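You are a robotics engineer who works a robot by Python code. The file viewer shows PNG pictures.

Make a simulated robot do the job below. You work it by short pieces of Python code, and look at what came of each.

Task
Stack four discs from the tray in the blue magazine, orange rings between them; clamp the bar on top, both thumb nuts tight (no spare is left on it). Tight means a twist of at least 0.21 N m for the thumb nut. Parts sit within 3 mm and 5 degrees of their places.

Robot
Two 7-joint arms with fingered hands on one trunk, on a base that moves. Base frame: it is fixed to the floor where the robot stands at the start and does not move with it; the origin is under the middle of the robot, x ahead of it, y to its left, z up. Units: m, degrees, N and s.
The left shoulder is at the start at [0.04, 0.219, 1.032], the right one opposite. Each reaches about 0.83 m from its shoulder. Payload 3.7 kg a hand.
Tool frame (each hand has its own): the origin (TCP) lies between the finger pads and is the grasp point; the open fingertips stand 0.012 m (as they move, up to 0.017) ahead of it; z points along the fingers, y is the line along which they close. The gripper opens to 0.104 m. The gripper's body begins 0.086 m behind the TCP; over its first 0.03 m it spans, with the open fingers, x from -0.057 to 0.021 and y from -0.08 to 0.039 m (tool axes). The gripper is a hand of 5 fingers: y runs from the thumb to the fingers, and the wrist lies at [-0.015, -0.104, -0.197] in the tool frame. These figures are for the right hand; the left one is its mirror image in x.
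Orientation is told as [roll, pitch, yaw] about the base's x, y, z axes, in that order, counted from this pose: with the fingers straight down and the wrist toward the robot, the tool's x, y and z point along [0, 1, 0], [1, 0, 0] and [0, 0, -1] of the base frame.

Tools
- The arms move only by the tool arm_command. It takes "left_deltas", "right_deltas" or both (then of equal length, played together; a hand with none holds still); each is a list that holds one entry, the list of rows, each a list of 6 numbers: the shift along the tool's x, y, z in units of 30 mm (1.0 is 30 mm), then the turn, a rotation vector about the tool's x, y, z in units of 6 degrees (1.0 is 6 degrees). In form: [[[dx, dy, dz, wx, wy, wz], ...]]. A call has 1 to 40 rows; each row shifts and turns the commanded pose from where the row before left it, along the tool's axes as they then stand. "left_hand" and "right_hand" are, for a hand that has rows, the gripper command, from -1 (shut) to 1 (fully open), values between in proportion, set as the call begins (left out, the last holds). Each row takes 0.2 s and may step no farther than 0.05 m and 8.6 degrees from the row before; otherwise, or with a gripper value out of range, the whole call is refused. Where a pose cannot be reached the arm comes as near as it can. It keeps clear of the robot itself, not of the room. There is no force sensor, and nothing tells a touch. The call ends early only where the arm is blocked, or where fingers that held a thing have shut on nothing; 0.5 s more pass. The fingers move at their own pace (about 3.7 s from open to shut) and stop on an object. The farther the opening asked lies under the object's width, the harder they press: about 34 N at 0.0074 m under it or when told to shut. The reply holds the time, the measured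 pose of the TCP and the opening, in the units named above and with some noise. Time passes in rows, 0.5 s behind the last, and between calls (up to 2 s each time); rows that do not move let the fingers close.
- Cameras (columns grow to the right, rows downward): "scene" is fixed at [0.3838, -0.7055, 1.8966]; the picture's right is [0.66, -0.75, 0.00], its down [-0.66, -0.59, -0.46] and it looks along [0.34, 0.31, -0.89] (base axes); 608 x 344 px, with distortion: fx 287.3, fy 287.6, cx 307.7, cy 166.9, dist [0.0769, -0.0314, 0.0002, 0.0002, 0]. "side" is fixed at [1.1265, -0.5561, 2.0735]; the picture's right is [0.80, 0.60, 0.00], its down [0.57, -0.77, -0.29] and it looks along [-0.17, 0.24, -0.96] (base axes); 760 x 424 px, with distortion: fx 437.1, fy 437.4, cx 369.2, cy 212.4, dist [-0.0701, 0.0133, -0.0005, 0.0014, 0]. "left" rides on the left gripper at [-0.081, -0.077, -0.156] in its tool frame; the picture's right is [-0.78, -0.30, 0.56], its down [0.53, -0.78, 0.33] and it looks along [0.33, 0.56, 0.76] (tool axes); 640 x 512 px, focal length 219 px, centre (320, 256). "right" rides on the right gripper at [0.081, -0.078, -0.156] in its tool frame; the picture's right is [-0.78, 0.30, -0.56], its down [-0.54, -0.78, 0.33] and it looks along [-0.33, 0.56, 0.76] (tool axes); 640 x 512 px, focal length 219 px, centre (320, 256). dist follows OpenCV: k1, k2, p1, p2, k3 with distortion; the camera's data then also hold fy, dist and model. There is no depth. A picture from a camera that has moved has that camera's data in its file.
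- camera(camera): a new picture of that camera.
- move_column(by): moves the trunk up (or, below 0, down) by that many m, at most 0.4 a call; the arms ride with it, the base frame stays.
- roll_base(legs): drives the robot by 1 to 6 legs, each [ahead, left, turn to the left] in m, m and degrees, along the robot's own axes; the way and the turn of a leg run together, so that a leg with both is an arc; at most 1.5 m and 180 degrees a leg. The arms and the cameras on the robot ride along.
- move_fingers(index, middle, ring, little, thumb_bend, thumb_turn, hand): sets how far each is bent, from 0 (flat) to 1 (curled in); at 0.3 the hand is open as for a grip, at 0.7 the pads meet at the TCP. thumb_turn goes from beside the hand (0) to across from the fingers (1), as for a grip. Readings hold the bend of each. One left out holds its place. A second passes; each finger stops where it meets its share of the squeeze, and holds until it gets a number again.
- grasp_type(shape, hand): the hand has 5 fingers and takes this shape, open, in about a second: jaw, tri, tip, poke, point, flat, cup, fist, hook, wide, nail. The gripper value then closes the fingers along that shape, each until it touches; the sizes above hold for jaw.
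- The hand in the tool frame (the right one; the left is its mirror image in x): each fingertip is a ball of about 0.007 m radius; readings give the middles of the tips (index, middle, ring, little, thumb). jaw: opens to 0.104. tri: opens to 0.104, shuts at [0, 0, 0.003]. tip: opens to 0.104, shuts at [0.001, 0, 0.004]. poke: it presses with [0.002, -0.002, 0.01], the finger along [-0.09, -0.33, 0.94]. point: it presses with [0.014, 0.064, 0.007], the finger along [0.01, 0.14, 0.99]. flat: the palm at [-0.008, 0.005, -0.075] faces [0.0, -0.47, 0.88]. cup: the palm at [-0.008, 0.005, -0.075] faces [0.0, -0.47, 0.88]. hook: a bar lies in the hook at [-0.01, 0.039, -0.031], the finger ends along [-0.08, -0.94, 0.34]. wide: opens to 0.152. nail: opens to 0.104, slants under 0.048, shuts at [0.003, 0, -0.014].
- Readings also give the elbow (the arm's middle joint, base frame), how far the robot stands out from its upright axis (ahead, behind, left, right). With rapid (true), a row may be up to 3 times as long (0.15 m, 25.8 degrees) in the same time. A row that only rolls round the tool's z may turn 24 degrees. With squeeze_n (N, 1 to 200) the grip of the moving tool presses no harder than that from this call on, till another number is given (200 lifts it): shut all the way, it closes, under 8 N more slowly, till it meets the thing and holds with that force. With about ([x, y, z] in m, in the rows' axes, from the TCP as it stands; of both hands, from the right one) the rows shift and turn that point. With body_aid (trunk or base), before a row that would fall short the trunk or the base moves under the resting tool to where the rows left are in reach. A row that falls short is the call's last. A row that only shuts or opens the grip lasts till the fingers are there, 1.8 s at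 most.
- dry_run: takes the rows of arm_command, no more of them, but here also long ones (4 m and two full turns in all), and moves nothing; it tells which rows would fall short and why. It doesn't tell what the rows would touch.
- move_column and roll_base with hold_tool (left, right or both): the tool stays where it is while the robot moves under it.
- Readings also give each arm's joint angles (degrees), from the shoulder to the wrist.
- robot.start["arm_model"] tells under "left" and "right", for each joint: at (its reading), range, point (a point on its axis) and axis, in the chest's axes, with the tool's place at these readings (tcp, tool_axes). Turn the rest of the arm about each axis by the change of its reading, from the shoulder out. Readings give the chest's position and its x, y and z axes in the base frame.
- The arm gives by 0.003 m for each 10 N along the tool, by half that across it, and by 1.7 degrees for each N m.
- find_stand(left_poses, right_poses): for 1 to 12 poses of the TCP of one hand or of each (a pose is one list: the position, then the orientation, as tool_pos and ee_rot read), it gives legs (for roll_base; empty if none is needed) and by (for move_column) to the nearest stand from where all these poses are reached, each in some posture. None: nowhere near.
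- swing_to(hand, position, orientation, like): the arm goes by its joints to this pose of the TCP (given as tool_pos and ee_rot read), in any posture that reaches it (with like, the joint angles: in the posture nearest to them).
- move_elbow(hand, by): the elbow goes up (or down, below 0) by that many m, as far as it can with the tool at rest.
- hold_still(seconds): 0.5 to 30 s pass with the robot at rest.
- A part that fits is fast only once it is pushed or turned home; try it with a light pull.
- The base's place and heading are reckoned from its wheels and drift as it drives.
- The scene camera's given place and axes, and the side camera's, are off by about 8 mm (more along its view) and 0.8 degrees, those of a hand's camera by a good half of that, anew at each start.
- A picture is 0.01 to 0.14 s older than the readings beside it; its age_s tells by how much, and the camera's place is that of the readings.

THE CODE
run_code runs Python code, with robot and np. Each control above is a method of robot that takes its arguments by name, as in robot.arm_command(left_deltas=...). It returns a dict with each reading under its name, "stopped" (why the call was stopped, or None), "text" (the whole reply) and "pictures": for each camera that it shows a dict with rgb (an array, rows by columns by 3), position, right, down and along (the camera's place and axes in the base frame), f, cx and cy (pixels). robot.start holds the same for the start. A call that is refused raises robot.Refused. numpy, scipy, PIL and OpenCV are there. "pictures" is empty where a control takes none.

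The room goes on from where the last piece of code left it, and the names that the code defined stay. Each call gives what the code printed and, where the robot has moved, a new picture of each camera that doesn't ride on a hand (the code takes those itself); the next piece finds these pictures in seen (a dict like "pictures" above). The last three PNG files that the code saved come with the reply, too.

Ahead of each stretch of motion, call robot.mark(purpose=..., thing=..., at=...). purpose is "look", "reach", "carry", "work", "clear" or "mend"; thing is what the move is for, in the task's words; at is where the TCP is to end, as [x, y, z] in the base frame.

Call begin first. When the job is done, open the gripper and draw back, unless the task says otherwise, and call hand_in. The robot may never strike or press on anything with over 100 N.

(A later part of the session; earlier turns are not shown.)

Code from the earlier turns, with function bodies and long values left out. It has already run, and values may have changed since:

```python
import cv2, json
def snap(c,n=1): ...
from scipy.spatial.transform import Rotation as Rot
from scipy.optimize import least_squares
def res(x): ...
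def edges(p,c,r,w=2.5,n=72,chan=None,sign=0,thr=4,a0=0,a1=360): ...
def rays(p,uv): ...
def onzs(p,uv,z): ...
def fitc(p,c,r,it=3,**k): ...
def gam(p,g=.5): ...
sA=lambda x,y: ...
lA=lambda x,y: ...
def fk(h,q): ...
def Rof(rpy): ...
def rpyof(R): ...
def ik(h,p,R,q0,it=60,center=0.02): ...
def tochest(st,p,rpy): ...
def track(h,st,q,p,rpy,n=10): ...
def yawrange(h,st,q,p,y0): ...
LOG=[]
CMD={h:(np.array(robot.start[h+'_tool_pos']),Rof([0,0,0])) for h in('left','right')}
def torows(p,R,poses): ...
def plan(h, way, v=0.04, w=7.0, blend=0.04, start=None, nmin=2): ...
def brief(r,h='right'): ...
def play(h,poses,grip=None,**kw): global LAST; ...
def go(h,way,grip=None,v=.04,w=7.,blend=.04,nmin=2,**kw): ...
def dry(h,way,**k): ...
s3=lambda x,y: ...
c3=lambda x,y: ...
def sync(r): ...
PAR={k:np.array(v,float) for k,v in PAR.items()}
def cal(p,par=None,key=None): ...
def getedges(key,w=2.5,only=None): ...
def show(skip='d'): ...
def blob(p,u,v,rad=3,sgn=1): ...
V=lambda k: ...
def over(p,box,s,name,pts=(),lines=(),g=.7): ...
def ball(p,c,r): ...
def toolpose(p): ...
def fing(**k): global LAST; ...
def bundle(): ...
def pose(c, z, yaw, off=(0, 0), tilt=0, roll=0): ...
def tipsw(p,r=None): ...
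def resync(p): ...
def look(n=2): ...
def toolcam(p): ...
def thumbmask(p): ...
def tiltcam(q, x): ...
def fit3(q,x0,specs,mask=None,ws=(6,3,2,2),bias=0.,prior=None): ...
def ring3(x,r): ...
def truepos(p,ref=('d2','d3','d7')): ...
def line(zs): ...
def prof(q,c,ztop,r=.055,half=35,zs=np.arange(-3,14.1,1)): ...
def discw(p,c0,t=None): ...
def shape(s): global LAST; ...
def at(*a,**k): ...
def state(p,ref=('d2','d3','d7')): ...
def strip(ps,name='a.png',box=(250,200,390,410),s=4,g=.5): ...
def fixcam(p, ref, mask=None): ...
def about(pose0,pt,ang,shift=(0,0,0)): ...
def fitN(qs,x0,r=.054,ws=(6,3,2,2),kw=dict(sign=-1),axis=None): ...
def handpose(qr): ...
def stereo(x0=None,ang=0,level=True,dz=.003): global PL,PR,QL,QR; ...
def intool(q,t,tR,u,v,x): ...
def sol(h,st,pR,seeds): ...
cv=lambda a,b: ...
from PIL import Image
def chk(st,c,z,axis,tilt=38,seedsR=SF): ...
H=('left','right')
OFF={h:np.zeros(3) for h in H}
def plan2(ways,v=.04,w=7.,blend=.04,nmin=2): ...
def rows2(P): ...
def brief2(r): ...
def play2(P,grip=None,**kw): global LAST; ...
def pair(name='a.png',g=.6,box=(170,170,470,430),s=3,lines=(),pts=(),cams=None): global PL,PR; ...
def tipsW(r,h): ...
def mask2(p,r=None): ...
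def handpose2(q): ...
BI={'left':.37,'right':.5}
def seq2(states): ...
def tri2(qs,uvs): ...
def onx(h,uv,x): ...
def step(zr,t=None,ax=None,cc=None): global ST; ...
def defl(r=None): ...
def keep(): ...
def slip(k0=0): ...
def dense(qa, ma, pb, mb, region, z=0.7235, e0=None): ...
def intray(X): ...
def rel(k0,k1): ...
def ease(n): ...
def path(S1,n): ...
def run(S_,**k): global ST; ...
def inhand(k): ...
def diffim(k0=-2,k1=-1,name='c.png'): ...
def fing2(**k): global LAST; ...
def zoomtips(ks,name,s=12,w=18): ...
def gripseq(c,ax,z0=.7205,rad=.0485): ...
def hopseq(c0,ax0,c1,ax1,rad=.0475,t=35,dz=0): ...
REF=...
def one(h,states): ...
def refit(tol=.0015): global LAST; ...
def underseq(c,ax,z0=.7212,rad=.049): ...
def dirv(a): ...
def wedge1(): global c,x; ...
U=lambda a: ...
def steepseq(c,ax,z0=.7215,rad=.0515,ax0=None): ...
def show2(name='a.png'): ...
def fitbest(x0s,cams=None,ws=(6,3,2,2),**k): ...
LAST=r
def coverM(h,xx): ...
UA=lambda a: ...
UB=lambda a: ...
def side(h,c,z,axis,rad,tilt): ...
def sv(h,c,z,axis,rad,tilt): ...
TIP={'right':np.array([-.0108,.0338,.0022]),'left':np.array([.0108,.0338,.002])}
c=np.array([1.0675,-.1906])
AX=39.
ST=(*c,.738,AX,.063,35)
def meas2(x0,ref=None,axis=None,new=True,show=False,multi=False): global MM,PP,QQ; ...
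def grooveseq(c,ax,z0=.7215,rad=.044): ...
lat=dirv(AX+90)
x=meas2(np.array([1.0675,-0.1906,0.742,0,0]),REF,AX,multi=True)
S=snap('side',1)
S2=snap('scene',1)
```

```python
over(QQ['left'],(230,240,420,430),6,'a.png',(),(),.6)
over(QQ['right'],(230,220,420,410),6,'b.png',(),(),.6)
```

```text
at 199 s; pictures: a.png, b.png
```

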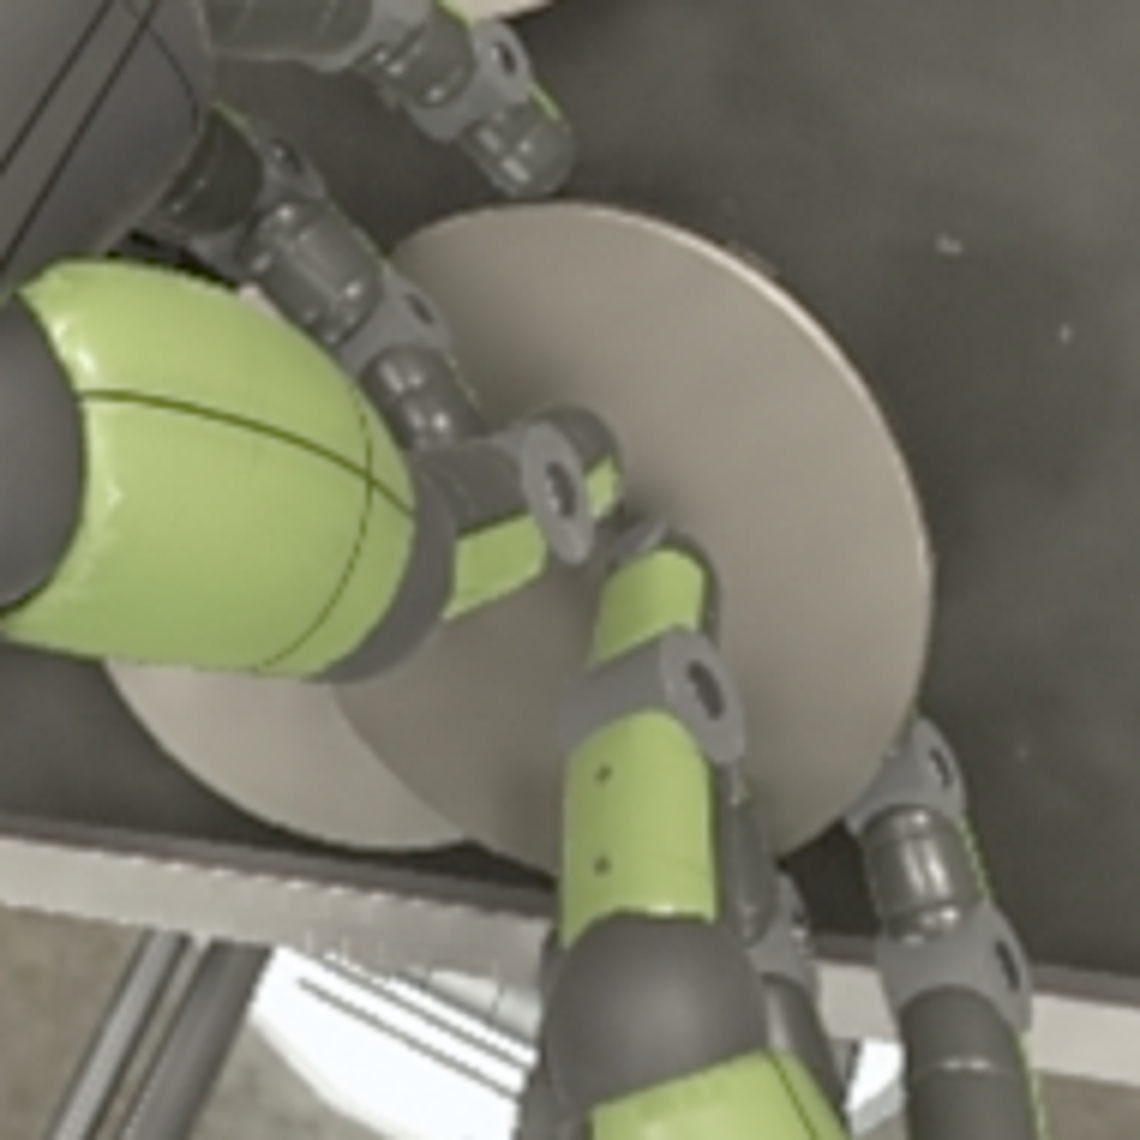

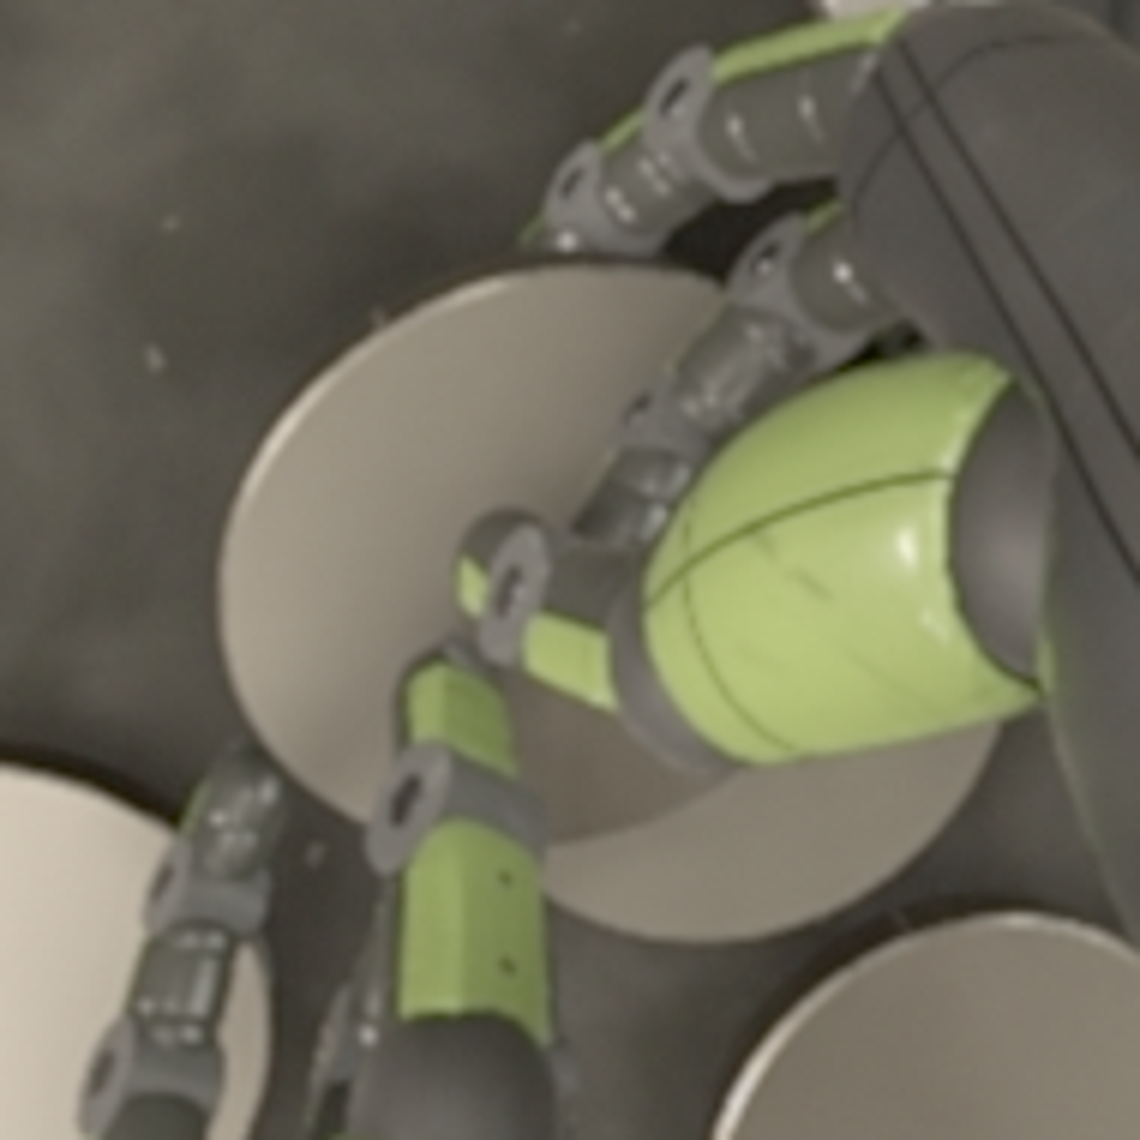

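```python
def manfit(pts,x0):
    def F(x):
        return np.concatenate([(np.linalg.norm(onzs(tiltcam(QQ[h],x),e,0)[:,:2],axis=1)-.054)*1e3 for h,e in pts.items()])
    s=least_squares(F,x0,x_scale=[.001]*3+[1,1],loss='soft_l1');print(np.round(s.fun,1));return s.x
pl=np.array([(400,243),(470,212),(560,202),(650,215),(740,258),(820,330),(880,420),(920,520),(932,600),(920,700),(880,780),(830,830),(780,857),(550,875),(460,833),(390,775),(335,700)])/6+[230,240]-.5
pr=np.array([(520,268),(400,315),(300,395),(240,490),(218,580),(230,680),(280,765),(360,822),(550,845),(620,832),(700,795),(720,780),(700,283),(620,267)])/6+[230,220]-.5
x=manfit({'left':pl,'right':pr},np.array([1.06,-.19,.74,0,0]));print(x)
x=fitbest([x],ws=(3,2,2))
def report(x,axis):
    lat=dirv(axis+90);print('tilt along/lat',np.round([x[3:]@lat,x[3:]@dirv(axis)],1))
    Rd=Rot.from_rotvec([x[3],x[4],0],degrees=True).as_matrix()@Rot.from_euler('z',axis,degrees=True).as_matrix()
    for h in H:
        t,tR=handpose2(QQ[h]);T=t+np.array(LAST[h+'_fingertips'])@tR.T;rel=(T-x[:3])@Rd
        print(' ',h,'tip z',T[:,2],'r',np.round(np.linalg.norm(rel[:,:2],axis=1)*1e3,1),'lat',np.round(rel[:,1]*1e3,1),'z rel top',np.round(rel[:,2]*1e3,1))
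report(x,AX);show2('a.png');R_=ring3(x,.054);print(R_[R_[:,2].argmin()],R_[R_[:,2].argmax()])
print(robot.start['text'])
```

```text
[ 0.7  0.7  0.5  0.8  0.5 -0.3 -0.8 -0.4 -0.   0.5  0.5  0.2 -0.4  0.3  0.4  0.2 -0.5  1.   0.2 -0.1 -0.5 -0.6 -0.4  0.2  0.4 -0.2  0.4  0.  -0.5  0.2  0.3]
[  1.0603  -0.1915   0.7454 -10.612    2.7881]
    (array([  1.0594,  -0.1913,   0.7436, -12.7062,   3.5514]), 65, 70)
tilt along/lat [10.8 -7.6]
  left tip z [0.7332 0.77   0.7367 0.7415 0.7644] r [63.3 26.8 58.5 71.  24.8] lat [-18.5  -7.1  14.7  28.8 -19. ] z rel top [-1.7 31.1  5.7 14.1 21.7]
  right tip z [0.7353 0.7678 0.7361 0.7397 0.7633] r [45.4 20.7 41.1 58.7 20.4] lat [-25.4  -8.9   9.8  29.6 -19.2] z rel top [-19.2  20.1 -14.   -9.7  16.2]
[ 1.0731 -0.1405  0.7313] [ 1.0458 -0.2421  0.756 ]
time: 0.0
left_tool_pos: [0.4812, -0.0968, 1.0748]
left_ee_rot: [0.1, 0.0, 0.0]
left_gripper_width: 0.1037
left_shape: jaw
left_bend: [0.3, 0.3, 0.3, 0.3, 0.3, 0.97]
left_fingertips: [[-0.0068, 0.0578, 0.0035], [0.0112, 0.0587, 0.0032], [0.0286, 0.0598, 0.0001], [0.0427, 0.0579, -0.0191], [-0.0003, -0.0594, 0.0012]]
left_joint angles: [118.0, -0.8, -79.4, 74.4, -101.6, 97.7, -106.3]
left_elbow: [0.3162, 0.1948, 1.1851]
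right_tool_pos: [0.3296, -0.4604, 0.9895]
right_ee_rot: [0.0, 0.1, 0.1]
right_gripper_width: 0.1037
right_shape: jaw
right_bend: [0.3, 0.3, 0.3, 0.3, 0.3, 0.97]
right_fingertips: [[0.0062, 0.0585, 0.0035], [-0.0108, 0.0591, 0.0041], [-0.0289, 0.059, 0.0006], [-0.0437, 0.0564, -0.0187], [-0.0003, -0.0588, 0.002]]
right_joint angles: [45.7, 123.7, -33.6, 117.7, 113.4, -56.9, 7.8]
right_elbow: [-0.0673, -0.4888, 1.1603]
trunk travel left (down, up): [-0.269, 0.202]
robot x, y, heading: [-0.0008, 0.0001, -0.2]
stands out: [0.558, 0.412, 0.271, 0.56]
chest position: [-0.0003, -0.0025, 1.0328]
chest axes: [[1.0, 0.0, -0.0003], [0.0, 1.0, 0.0024], [0.0003, -0.0024, 1.0]]
at 199 s; pictures: a.png
```

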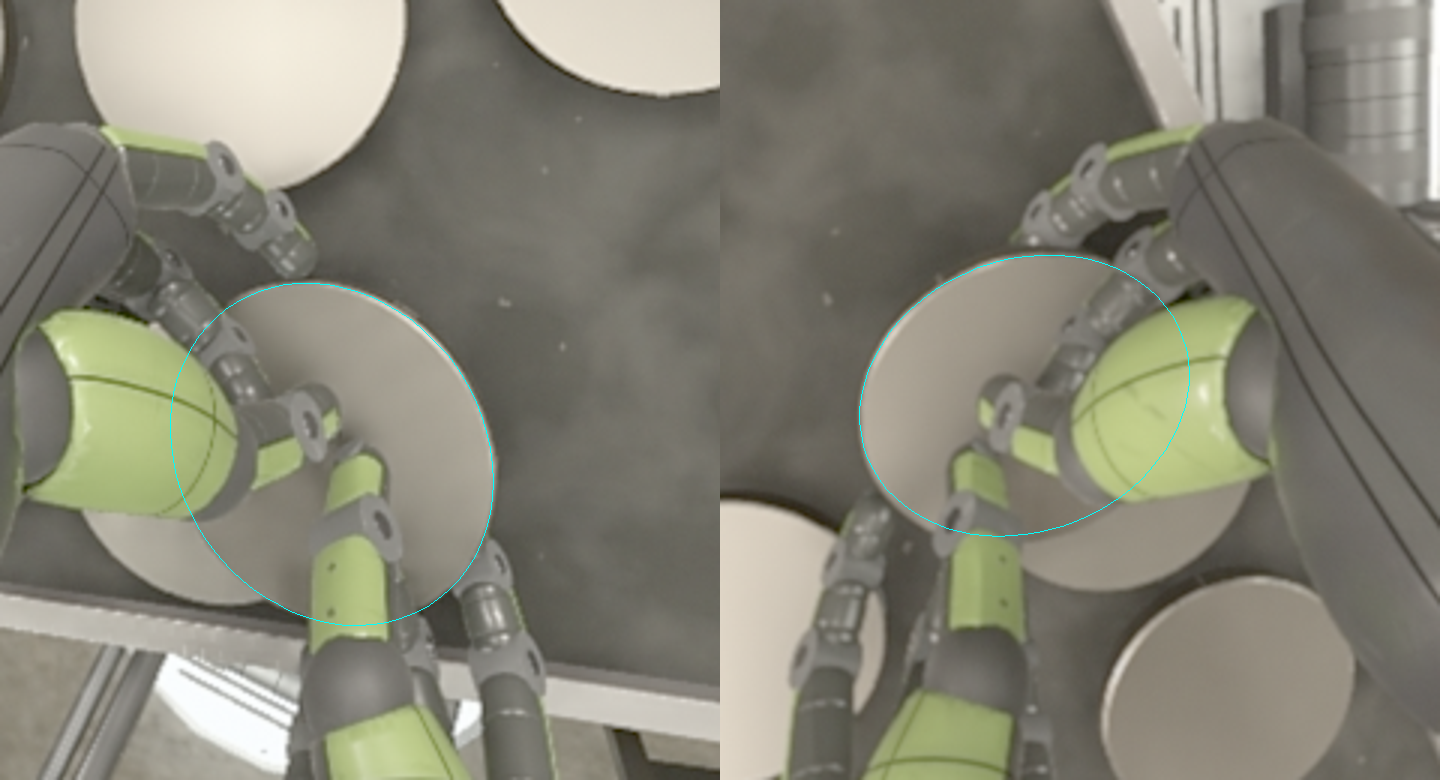

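```python
print(PP['left']['reads'][0].keys())
r=robot.hold_still(seconds=.5);LAST=r;LOG.append(r);print(r['text']);defl()
x=meas2(x,REF,AX,multi=True)
x=fitbest([np.array([1.0603,-0.1915,0.7454,-10.6,2.8])],ws=(2,2));report(x,AX)
pair('a.png',g=.5,box=(220,180,460,440),s=3,cams=[QQ[h] for h in H],lines=[ring3(x,.054)],pts=[handpose2(QQ[h])[0]+np.array(LAST[h+'_fingertips'])@handpose2(QQ[h])[1].T for h in H])
import types
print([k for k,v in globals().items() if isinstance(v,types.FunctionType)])
```

```text
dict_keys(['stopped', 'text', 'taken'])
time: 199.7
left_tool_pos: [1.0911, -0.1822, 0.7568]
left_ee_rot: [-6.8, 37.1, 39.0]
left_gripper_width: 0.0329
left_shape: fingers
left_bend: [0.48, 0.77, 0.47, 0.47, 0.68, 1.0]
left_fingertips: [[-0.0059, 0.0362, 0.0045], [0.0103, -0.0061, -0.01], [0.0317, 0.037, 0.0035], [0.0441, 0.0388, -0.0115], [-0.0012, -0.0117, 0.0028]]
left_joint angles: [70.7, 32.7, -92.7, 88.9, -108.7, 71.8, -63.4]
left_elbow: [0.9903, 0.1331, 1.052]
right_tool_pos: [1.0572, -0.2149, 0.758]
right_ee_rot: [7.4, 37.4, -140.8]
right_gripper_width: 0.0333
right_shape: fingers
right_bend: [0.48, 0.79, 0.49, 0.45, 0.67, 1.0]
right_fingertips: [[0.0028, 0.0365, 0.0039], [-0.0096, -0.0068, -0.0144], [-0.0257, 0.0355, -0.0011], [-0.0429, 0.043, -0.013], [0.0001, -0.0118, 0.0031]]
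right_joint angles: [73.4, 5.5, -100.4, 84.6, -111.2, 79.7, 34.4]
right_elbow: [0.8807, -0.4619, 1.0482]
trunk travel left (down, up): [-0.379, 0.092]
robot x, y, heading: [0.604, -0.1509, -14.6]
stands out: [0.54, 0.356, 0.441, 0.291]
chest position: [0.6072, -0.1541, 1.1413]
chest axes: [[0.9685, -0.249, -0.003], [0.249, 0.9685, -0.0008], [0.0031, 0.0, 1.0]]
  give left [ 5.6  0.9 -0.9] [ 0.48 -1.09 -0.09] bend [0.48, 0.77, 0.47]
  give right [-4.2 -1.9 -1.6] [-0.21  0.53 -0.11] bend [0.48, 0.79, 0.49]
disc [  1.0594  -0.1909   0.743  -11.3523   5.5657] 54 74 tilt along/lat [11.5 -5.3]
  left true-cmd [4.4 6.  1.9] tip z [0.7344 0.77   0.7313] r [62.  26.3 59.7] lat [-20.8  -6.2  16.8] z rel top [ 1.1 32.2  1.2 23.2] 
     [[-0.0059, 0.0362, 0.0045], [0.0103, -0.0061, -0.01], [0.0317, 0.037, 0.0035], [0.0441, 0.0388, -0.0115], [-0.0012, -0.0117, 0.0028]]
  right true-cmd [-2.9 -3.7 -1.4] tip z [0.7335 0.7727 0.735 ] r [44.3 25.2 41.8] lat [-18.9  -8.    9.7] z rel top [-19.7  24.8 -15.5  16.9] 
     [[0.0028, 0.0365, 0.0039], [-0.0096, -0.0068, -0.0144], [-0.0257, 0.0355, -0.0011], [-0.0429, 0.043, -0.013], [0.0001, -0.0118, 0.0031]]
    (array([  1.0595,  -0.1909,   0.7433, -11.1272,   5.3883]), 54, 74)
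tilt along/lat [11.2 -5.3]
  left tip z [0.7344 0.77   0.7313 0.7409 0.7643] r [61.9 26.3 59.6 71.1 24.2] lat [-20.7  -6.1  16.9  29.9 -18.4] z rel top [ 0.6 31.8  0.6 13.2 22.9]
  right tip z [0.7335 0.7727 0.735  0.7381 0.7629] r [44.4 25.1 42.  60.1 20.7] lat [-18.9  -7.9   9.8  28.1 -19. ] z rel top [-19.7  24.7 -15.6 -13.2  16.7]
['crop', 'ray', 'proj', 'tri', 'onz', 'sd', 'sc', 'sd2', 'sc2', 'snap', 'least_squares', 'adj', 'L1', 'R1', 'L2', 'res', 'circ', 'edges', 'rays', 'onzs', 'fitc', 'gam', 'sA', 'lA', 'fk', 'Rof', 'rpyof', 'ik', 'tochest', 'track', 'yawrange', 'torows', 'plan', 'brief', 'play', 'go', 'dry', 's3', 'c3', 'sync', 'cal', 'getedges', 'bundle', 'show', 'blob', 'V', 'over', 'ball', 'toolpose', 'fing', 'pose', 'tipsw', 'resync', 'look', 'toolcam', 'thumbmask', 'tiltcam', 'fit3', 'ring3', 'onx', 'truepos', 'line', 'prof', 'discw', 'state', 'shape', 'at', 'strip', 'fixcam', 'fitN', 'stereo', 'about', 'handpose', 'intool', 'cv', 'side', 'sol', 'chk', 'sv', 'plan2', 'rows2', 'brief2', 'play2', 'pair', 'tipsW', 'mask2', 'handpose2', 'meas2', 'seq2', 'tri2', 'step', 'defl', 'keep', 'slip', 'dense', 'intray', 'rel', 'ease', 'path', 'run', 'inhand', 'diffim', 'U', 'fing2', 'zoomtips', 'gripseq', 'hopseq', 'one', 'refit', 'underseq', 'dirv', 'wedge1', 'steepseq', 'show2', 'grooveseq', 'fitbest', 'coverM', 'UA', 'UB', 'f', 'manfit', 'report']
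at 200 s; pictures: scene, side, a.png
```

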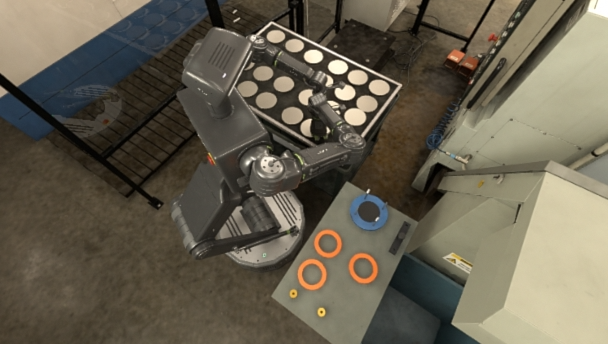

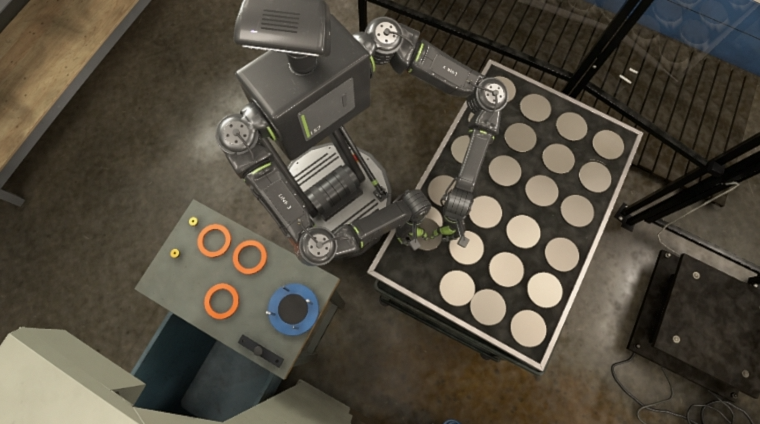

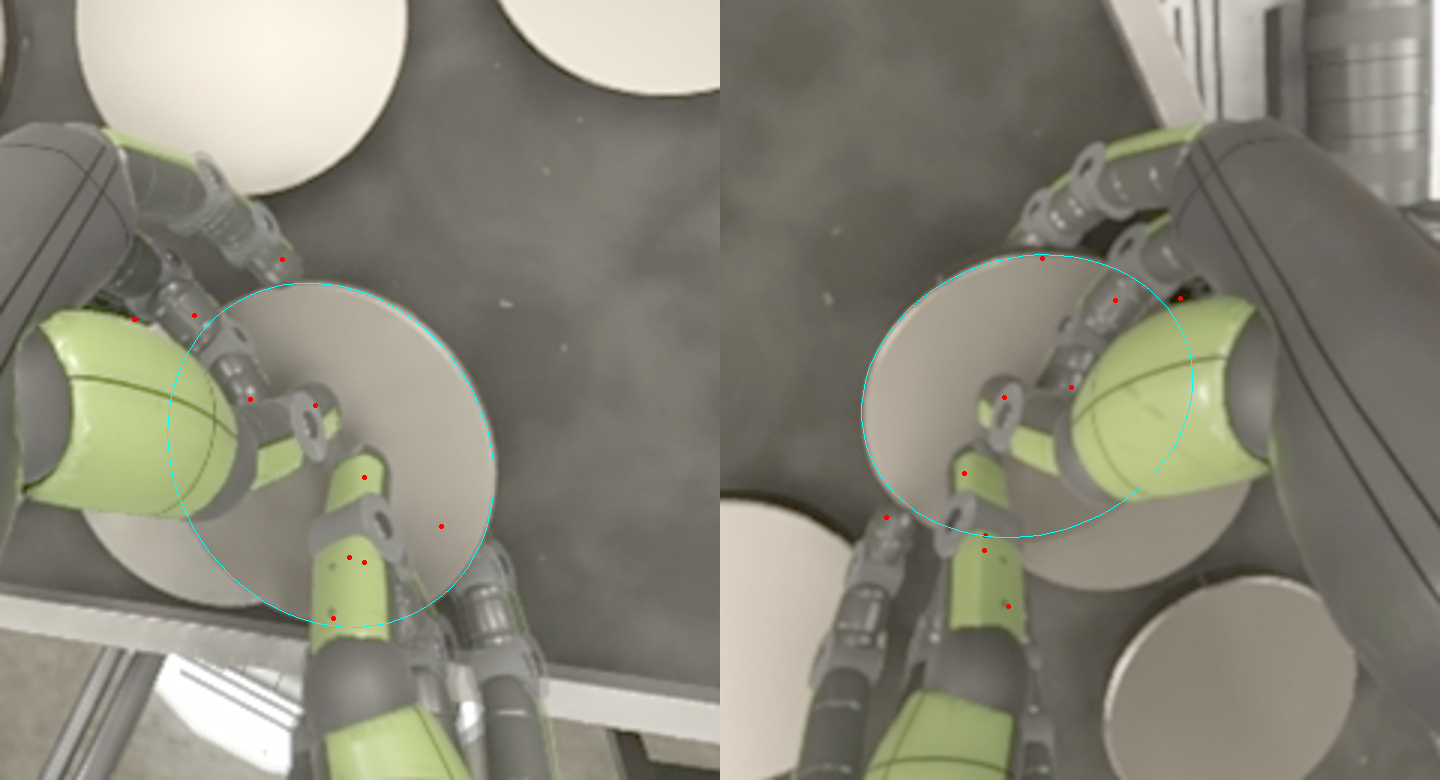

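```python
ims=[]
for i in range(8):
    r=robot.camera(camera='left');p=r['pictures']['left'];print({k:v for k,v in p.items() if k in('age_s',)},r['taken'],p['position']);ims.append(p)
print(ims[0].keys())
def tile(ims,box,s,name,nc=4,g=.6):
    T=[np.array(Image.fromarray((255*(p['rgb']/255.)**g).astype(np.uint8)).crop(box).resize(((box[2]-box[0])*s,(box[3]-box[1])*s),Image.BICUBIC)) for p in ims]
    Image.fromarray(np.vstack([np.hstack(T[i:i+nc]) for i in range(0,len(T),nc)])).save(name)
tile(ims,(260,210,420,450),2,'a.png')
for r in LOG[-12:]:
    print(r['time'],[np.round(np.array(r[h+'_fingertips'])[[0,2]]*1e3,1).tolist() for h in H])
```

```text
{'age_s': 0.017}  [ 1.1611 -0.2062  0.935 ]
{'age_s': 0.017}  [ 1.1611 -0.2062  0.935 ]
{'age_s': 0.017}  [ 1.1611 -0.2062  0.935 ]
{'age_s': 0.017}  [ 1.1611 -0.2062  0.935 ]
{'age_s': 0.017}  [ 1.1611 -0.2062  0.935 ]
{'age_s': 0.017}  [ 1.1611 -0.2062  0.935 ]
{'age_s': 0.017}  [ 1.1611 -0.2062  0.935 ]
{'age_s': 0.017}  [ 1.1611 -0.2062  0.935 ]
dict_keys(['position', 'right', 'down', 'along', 'f', 'cx', 'cy', 'age_s', 'rgb'])
182.5 [[[-1.4, 38.1, 4.0], [26.3, 34.6, 1.3]], [[8.4, 31.0, 5.2], [-27.8, 29.9, 0.0]]]
184.7 [[[-7.1, 33.8, 4.1], [27.8, 39.5, -1.4]], [[3.7, 31.1, 4.3], [-28.4, 36.2, 0.2]]]
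185.8 [[[-6.3, 27.3, 4.6], [27.3, 26.6, 0.5]], [[3.7, 31.1, 4.3], [-28.4, 36.2, 0.2]]]
186.8 [[[-6.3, 27.3, 4.6], [27.3, 26.6, 0.5]], [[5.7, 28.1, 4.5], [-27.5, 26.8, -0.8]]]
188.2 [[[-6.1, 31.6, 3.3], [27.7, 34.3, -0.2]], [[5.7, 28.1, 4.5], [-27.5, 26.8, -0.8]]]
189.1 [[[-6.1, 31.6, 3.3], [27.7, 34.3, -0.2]], [[6.0, 33.9, 4.4], [-27.7, 33.2, 0.0]]]
190.0 [[[-6.1, 33.8, 4.0], [27.7, 34.3, -0.2]], [[6.0, 33.9, 4.4], [-27.7, 33.2, 0.0]]]
190.9 [[[-6.1, 33.8, 4.0], [27.7, 34.3, -0.2]], [[6.1, 34.0, 4.4], [-27.7, 33.2, 0.0]]]
192.2 [[[-6.1, 33.8, 4.0], [27.7, 34.3, -0.2]], [[6.1, 34.0, 4.4], [-27.7, 33.2, 0.0]]]
194.3 [[[-4.4, 34.3, 4.6], [27.0, 33.2, 0.1]], [[5.7, 33.1, 4.6], [-26.9, 29.6, -0.7]]]
196.6 [[[-4.3, 38.6, 4.2], [29.3, 34.2, -0.9]], [[10.3, 33.2, 5.0], [-24.8, 34.0, -1.2]]]
199.7 [[[-5.9, 36.2, 4.5], [31.7, 37.0, 3.5]], [[2.8, 36.5, 3.9], [-25.7, 35.5, -1.1]]]
at 200 s; pictures: a.png
```

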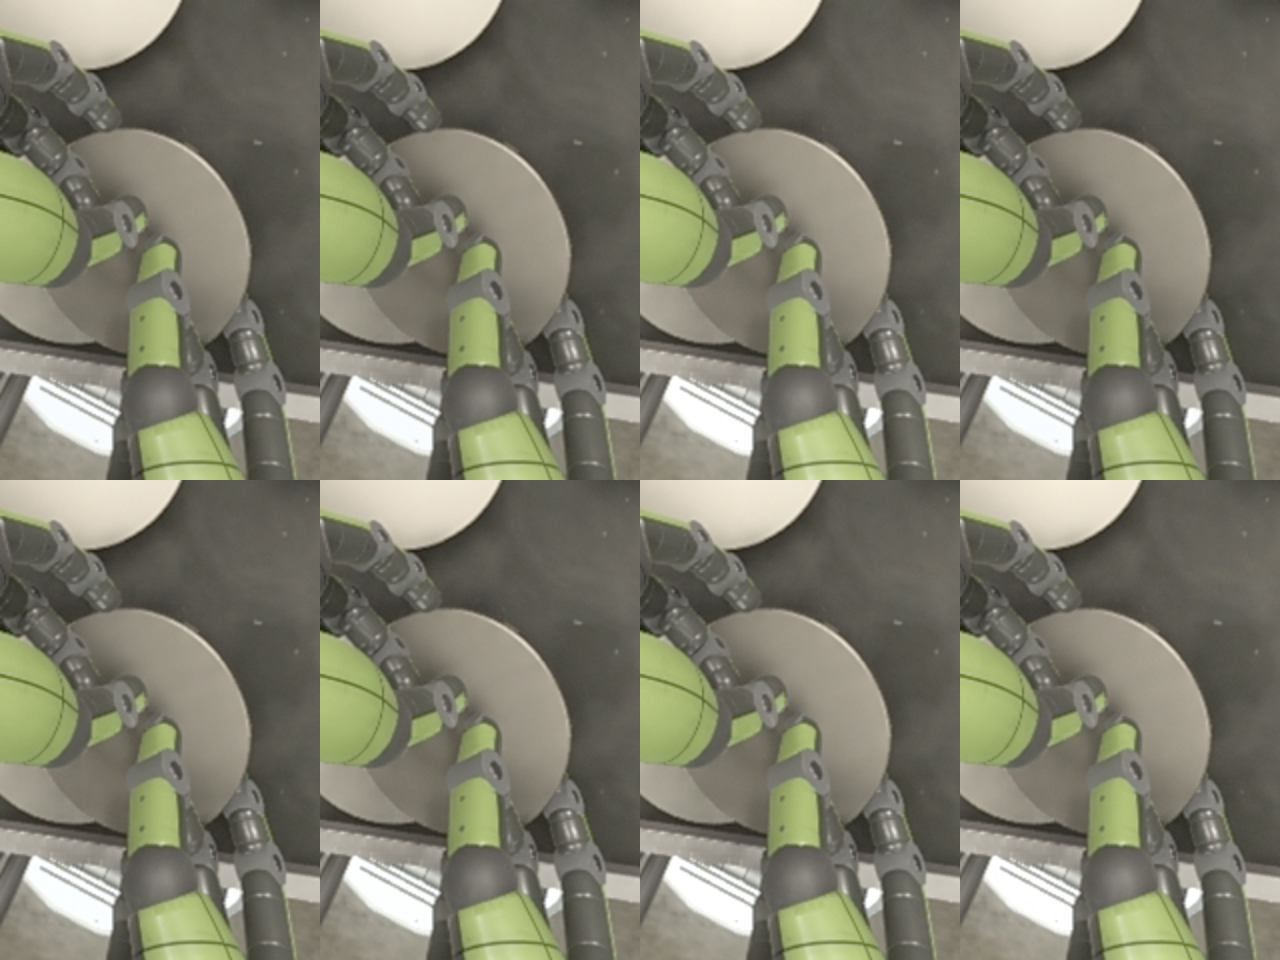

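```python
def lerp(a,b,ss):return [tuple(np.array(a,float)+s*(np.array(b,float)-np.array(a,float))) for s in ss]
def st_about(h,c):
    # present commanded pose of a hand as a state about centre c (own axis kept)
    p,R=CMD[h];t=p-OFF[h]+R@TIP[h];return t
def look2(x0,axis,name='a.png',ref=True,multi=True):
    global PP
    for h in H:snap(h,1)
    PP={h:snap(h,1) for h in H}
    x=meas2(x0,REF if ref else None,axis,new=False,multi=multi)
    pair(name,g=.5,box=(220,180,460,440),s=3,cams=[QQ[h] for h in H],lines=[ring3(x,.054)],pts=[handpose2(QQ[h])[0]+np.array(LAST[h+'_fingertips'])@handpose2(QQ[h])[1].T for h in H]);return x
cd=np.array([1.0598,-.1912])
S0=ST;S1=(*cd,.7255,30,.0465,38)
L=[tuple(np.r_[np.array(a)[:2],z,np.array(a)[3:]]) for a,z in zip(lerp(S0,S1,[.15,.45,.75,.93,1]),[.7335,.7295,.7268,.7258,.7255])]
robot.mark(purpose='mend',thing='disc',at=list(sv('left',cd,*S1[2:])[:3]))
r=play2({'left':one('left',L),'right':[CMD['right']]*5});defl();SL=S1
x=look2(x,AX)
```

```text
t 201.8 stop None chest z 1.1429 base [0.6041, -0.1508, -14.6]
  left [ 1.0892 -0.181   0.7515] [-6.0, 36.6, 30.6] err [4.7 9.7 4.6] q [  71.   31.  -93.   86. -108.   71.  -74.] tips [-0.0072  0.0352  0.0044] [ 0.0103 -0.0061 -0.01  ] w [ 1.1155 -0.1743  0.7276  1.0838 -0.1711  0.7623]
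  right [ 1.0567 -0.2153  0.758 ] [7.6, 37.1, -140.8] err [-3.8 -4.9 -1.6] q [  73.    6. -100.   84. -111.   80.   34.] tips [0.0045 0.0348 0.004 ] [-0.0103 -0.0049 -0.0073] w [ 1.0399 -0.2354  0.7343  1.0499 -0.2064  0.7656]
  give left [10.   0.4  3.1] [ 0.85 -1.72  0.06] bend [0.48, 0.77, 0.53]
  give right [-5.1 -2.9 -3.1] [-0.29  0.78 -0.28] bend [0.49, 0.76, 0.49]
disc [  1.0582  -0.1905   0.7432 -11.0062   6.8351] 65 68 tilt along/lat [12.2 -4.3]
  left true-cmd [6.7 8.4 5.6] tip z [0.7286 0.7633 0.7313] r [62.7 28.3 58.9] lat [-25.   -5.   14.2] z rel top [-4.4 26.2  1.2 16.9] 
     [[-0.0072, 0.0352, 0.0044], [0.0103, -0.0061, -0.01], [0.0319, 0.0294, 0.0014], [0.0443, 0.0383, -0.0114], [-0.0012, -0.0117, 0.0028]]
  right true-cmd [-3.3 -4.6 -1.3] tip z [0.7347 0.7659 0.7362] r [45.  22.  42.4] lat [-22.5  -8.8   8.7] z rel top [-18.9  18.3 -15.5  16.8] 
     [[0.0045, 0.0348, 0.004], [-0.0103, -0.0049, -0.0073], [-0.0263, 0.0354, -0.0025], [-0.0474, 0.0413, -0.013], [0.0001, -0.0118, 0.0031]]
at 202 s; pictures: scene, side, a.png
```

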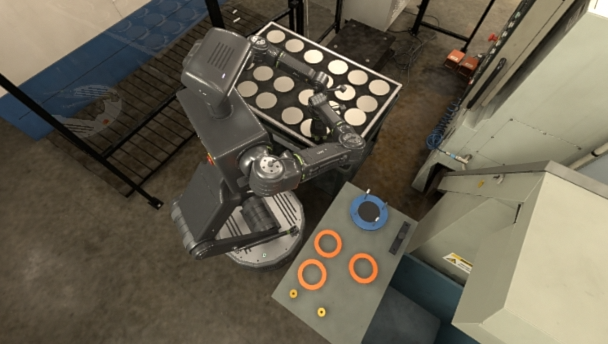

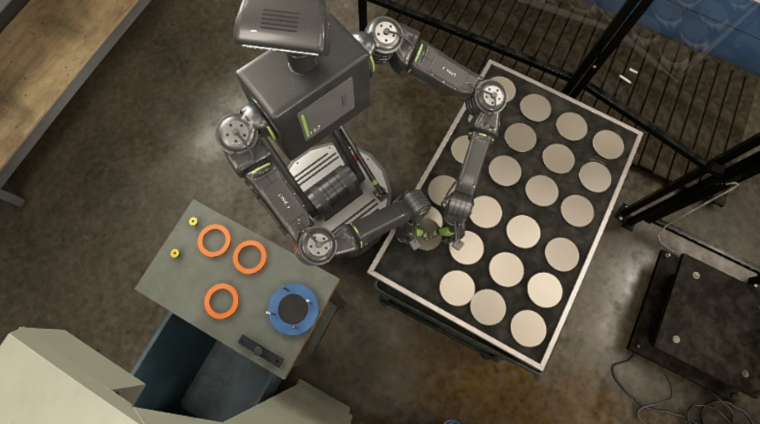

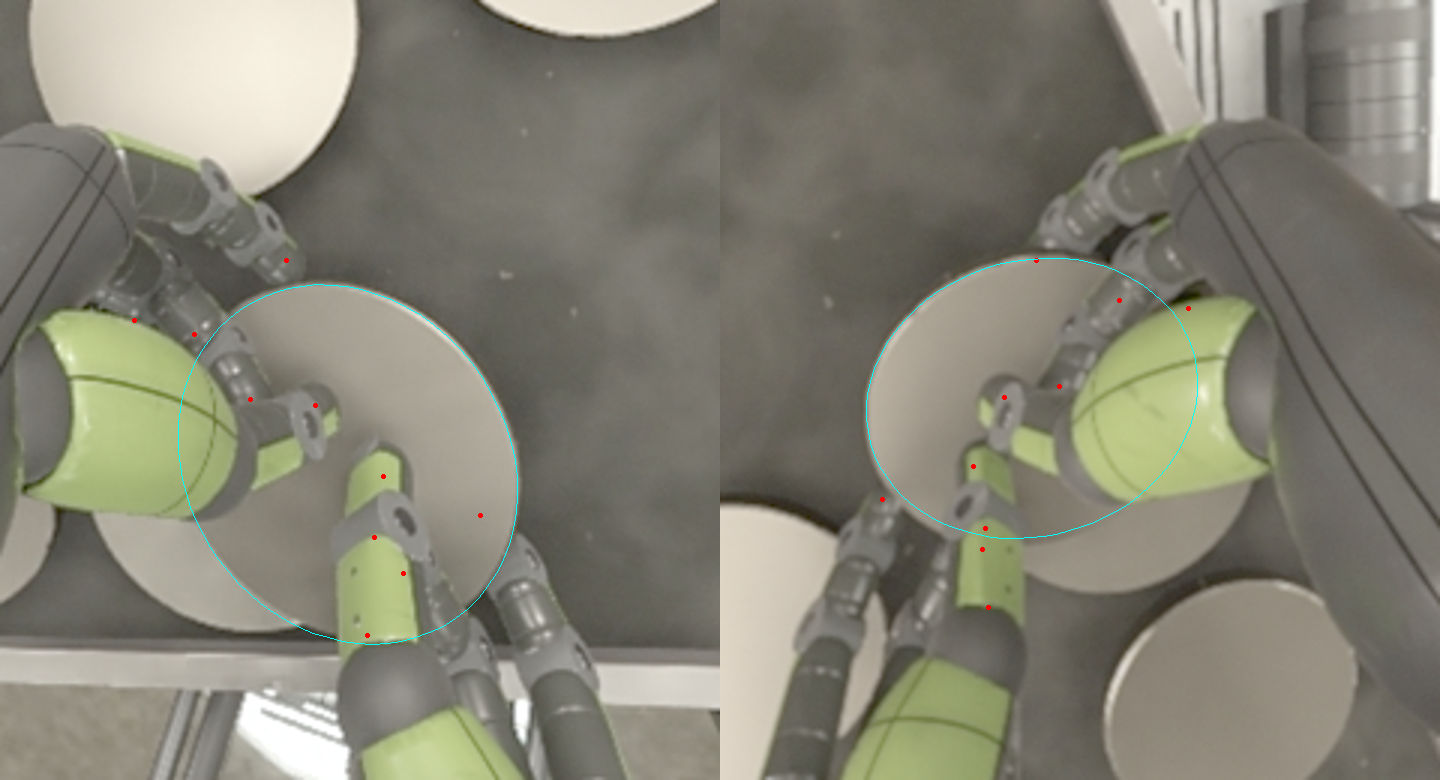

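```python
S1=(*cd,.7245,23,.0555,38)
L=lerp(SL,S1,[.3,.7,.95,1])
robot.mark(purpose='mend',thing='disc',at=list(sv('left',cd,*S1[2:])[:3]))
r=play2({'left':one('left',L),'right':[CMD['right']]*4});defl();SL=S1
x=look2(x,AX)
```

```text
t 203.2 stop None chest z 1.1414 base [0.604, -0.151, -14.6]
  left [ 1.0932 -0.1847  0.7463] [-6.5, 37.7, 23.2] err [0.4 5.5 0.4] q [  70.   30.  -93.   82. -105.   70.  -84.] tips [-0.0059  0.0347  0.0034] [ 0.0103 -0.0061 -0.01  ] w [ 1.1194 -0.1803  0.7229  1.0892 -0.174   0.757 ]
  right [ 1.0575 -0.2135  0.7591] [7.5, 37.3, -141.0] err [-3.  -3.1 -0.5] q [  73.    5. -100.   84. -111.   80.   35.] tips [0.002  0.0357 0.0026] [-0.0101 -0.0057 -0.0116] w [ 1.038  -0.2323  0.7356  1.049  -0.2056  0.7707]
  give left [ 2.9  0.9 -1. ] [ 0.6  -0.53 -0.05] bend [0.49, 0.77, 0.52]
  give right [-3.2 -1.2 -2.2] [-0.19  0.42 -0.27] bend [0.48, 0.77, 0.49]
disc [ 1.0605 -0.1898  0.7461 -6.6181  9.4725] 61 63 tilt along/lat [11.5  0.8]
  left true-cmd [2.  3.8 1.8] tip z [0.7243 0.7584 0.7248] r [63.9 30.4 59. ] lat [-32.1  -7.9   6.9] z rel top [-10.5  18.6  -9.9  10.3] 
     [[-0.0059, 0.0347, 0.0034], [0.0103, -0.0061, -0.01], [0.0328, 0.0287, 0.0032], [0.0447, 0.0405, -0.0129], [-0.0012, -0.0117, 0.0028]]
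  right true-cmd [-2.  -3.  -1.3] tip z [0.7349 0.7699 0.7361] r [44.8 23.  42.1] lat [-19.7  -5.3   9. ] z rel top [-19.4  19.7 -18.7  15.8] 
     [[0.002, 0.0357, 0.0026], [-0.0101, -0.0057, -0.0116], [-0.0263, 0.0354, -0.0025], [-0.043, 0.0407, -0.0133], [0.0001, -0.0118, 0.0031]]
at 203 s; pictures: scene, side, a.png
```

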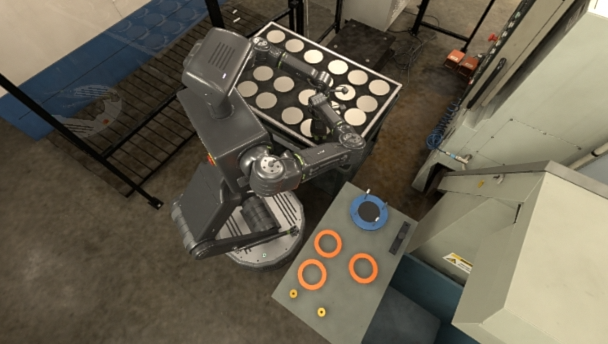

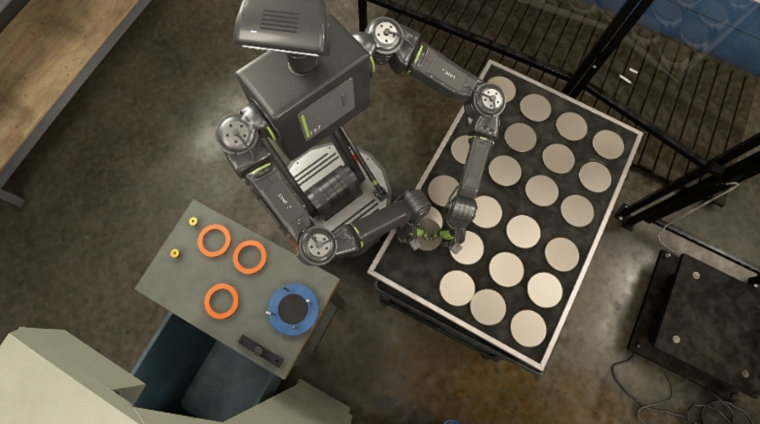

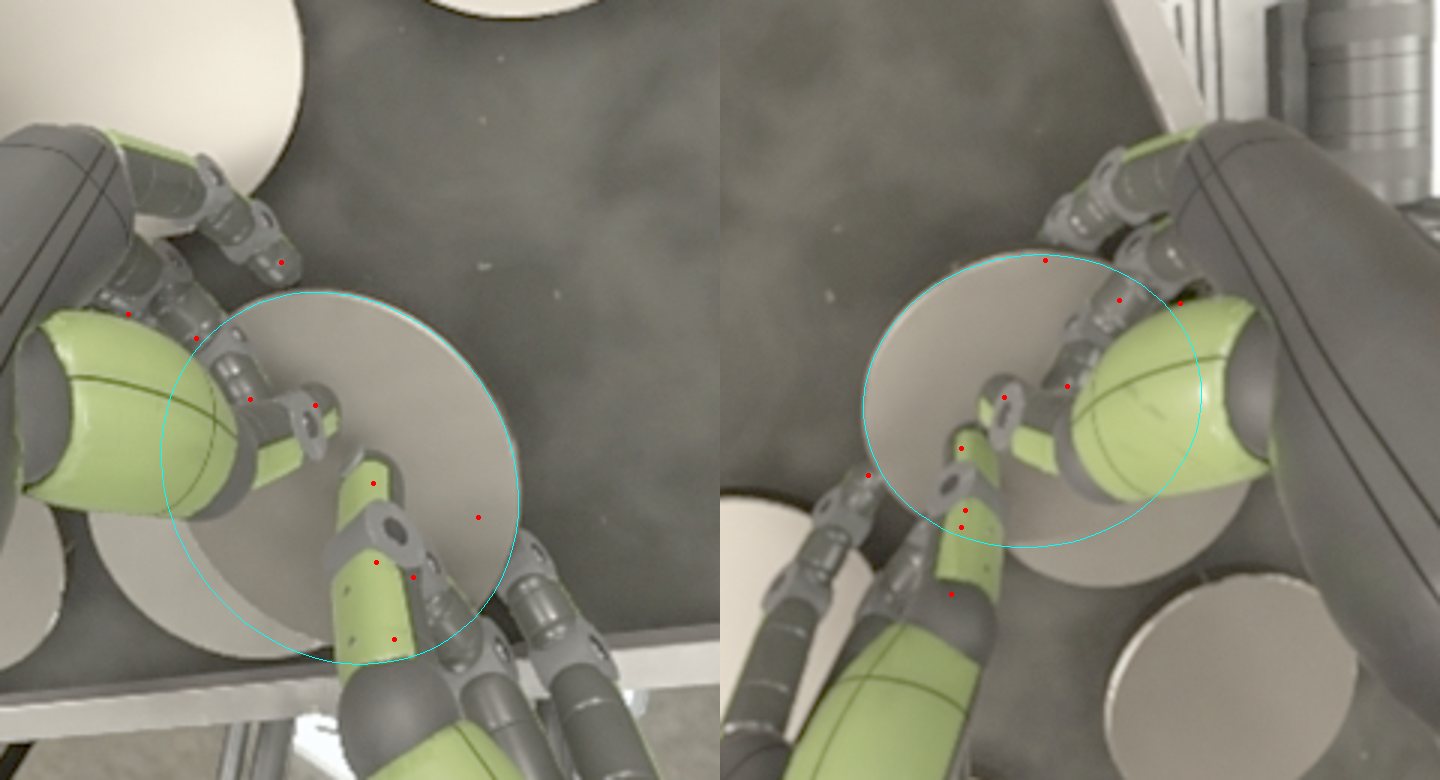

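```python
print(BI)
ims=[]
for h in H:
    im=gam(QQ[h],.5).copy();im[MM[h]>0]=(im[MM[h]>0]*[1,.6,.6]).astype(np.uint8);ims.append(np.array(Image.fromarray(im).crop((220,180,460,440)).resize((720,780),Image.BICUBIC)))
Image.fromarray(np.hstack(ims)).save('a.png')
```

```text
{'left': 0.37, 'right': 0.5}
at 203 s; pictures: a.png
```

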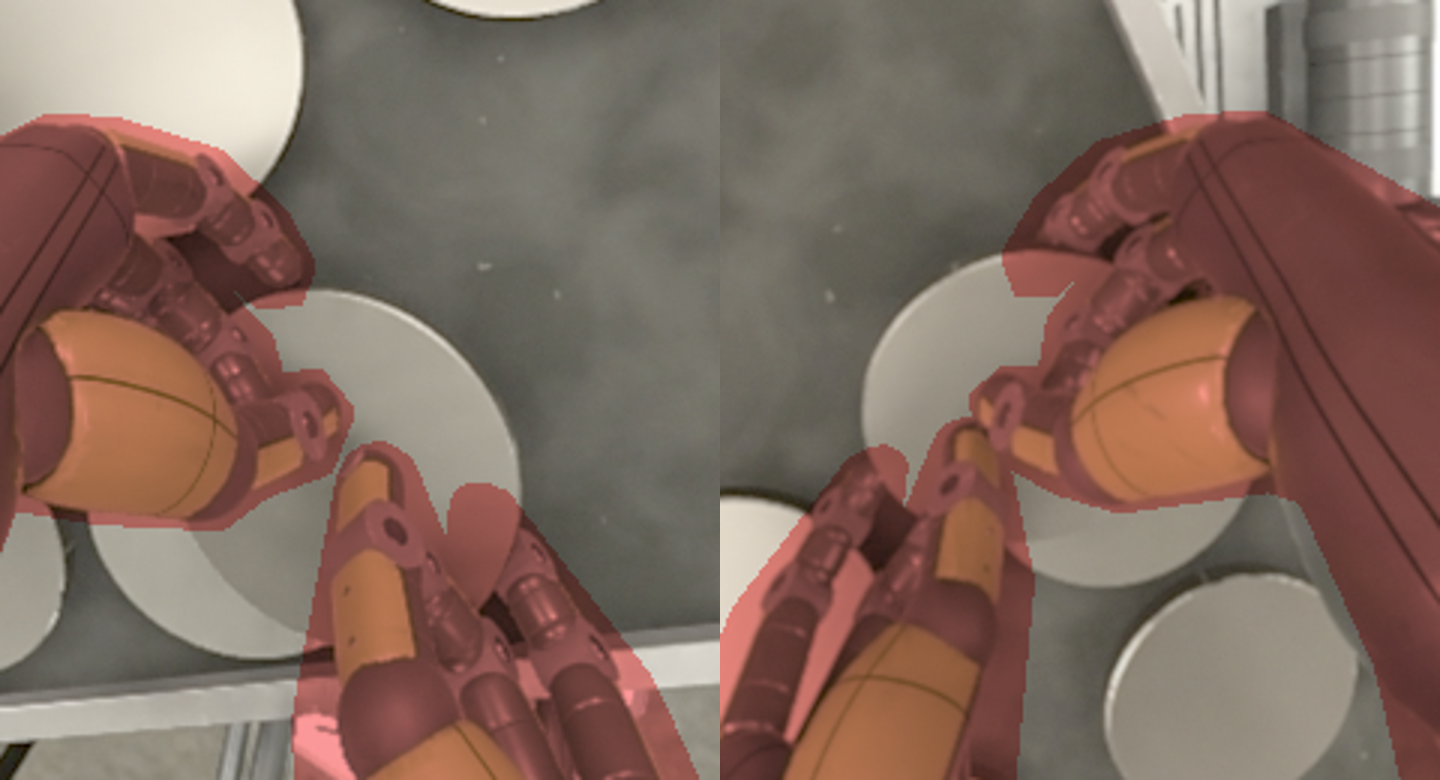

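```python
def fitA(x0,ws=(6,4,2.5,2),r=.0538,er=9,cams=None):
    x=np.array(x0,float);cams=cams or [(QQ[h],cv2.erode(MM[h],np.ones((er,er),np.uint8))) for h in H]
    for w in ws:
        Es=[]
        for q,mask in cams:
            o=tiltcam(q,x);e=edges(o,[0,0,0],r,w=w,n=150,sign=0,thr=2.5)
            if len(e)==0:continue
            e=e[mask[e[:,1].round().astype(int),e[:,0].round().astype(int)]==0]
            f=lambda uv:np.linalg.norm(onzs(o,uv,0)[:,:2],axis=1)
            Es.append((q,e,.1/np.hypot(f(e+[.1,0])-f(e),f(e+[0,.1])-f(e))))
        s=least_squares(lambda x:np.concatenate([(np.linalg.norm(onzs(tiltcam(q,x),e,0)[:,:2],axis=1)-r)*g for q,e,g in Es]),x,loss='cauchy',f_scale=.35*w/2,x_scale=[.001]*3+[1,1]);x=s.x
    return x,int((np.abs(s.fun)<.7).sum()),len(s.fun)
def bestA(x0,**k):
    X0=[np.array(x0,float)+d for d in [np.zeros(5)]+[np.r_[0,0,dz,a,b] for dz in(-.003,.003) for a,b in((5,0),(-5,0),(0,5),(0,-5))]]
    out=sorted((fitA(a,**k) for a in X0),key=lambda o:-o[1]);print('disc',out[0]);return out[0][0]
def tipsV(h):
    t,tR=handpose2(QQ[h]);return t+np.array(LAST[h+'_fingertips'])@tR.T
def look2(x0,axis,name='a.png',ref='REF',new=True):
    global PP,QQ,MM
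    if new:
        snap('left',1);PP={h:snap(h,2) for h in H}
    ref=REF if ref=='REF' else ref
    MM={h:mask2(PP[h]) for h in H};QQ={h:(fixcam(PP[h],ref,MM[h]) if ref else cal(PP[h])) for h in H}
    x=bestA(x0);report(x,axis)
    pair(name,g=.5,box=(220,180,460,440),s=3,cams=[QQ[h] for h in H],lines=[ring3(x,.054)],pts=[tipsV(h) for h in H]);return x
x=look2(np.array([1.0595,-0.1909,0.7433,-11.1,5.4]),AX,new=False)
```

```text
disc (array([ 1.0609, -0.1904,  0.7435, -7.8757,  5.3679]), 133, 140)
tilt along/lat [ 9.1 -2.7]
  left tip z [0.7243 0.7584 0.7248 0.7292 0.7528] r [62.5 30.9 58.4 79.8 23.7] lat [-30.4  -8.2   8.5  16.3 -17.1] z rel top [-12.2  19.5  -9.3  -1.2  11.2]
  right tip z [0.7349 0.7699 0.7361 0.7397 0.763 ] r [45.1 22.6 43.5 59.3 19.4] lat [-18.1  -6.   10.5  28.3 -17.7] z rel top [-16.3  22.9 -13.8 -10.9  17.6]
at 203 s; pictures: a.png
```

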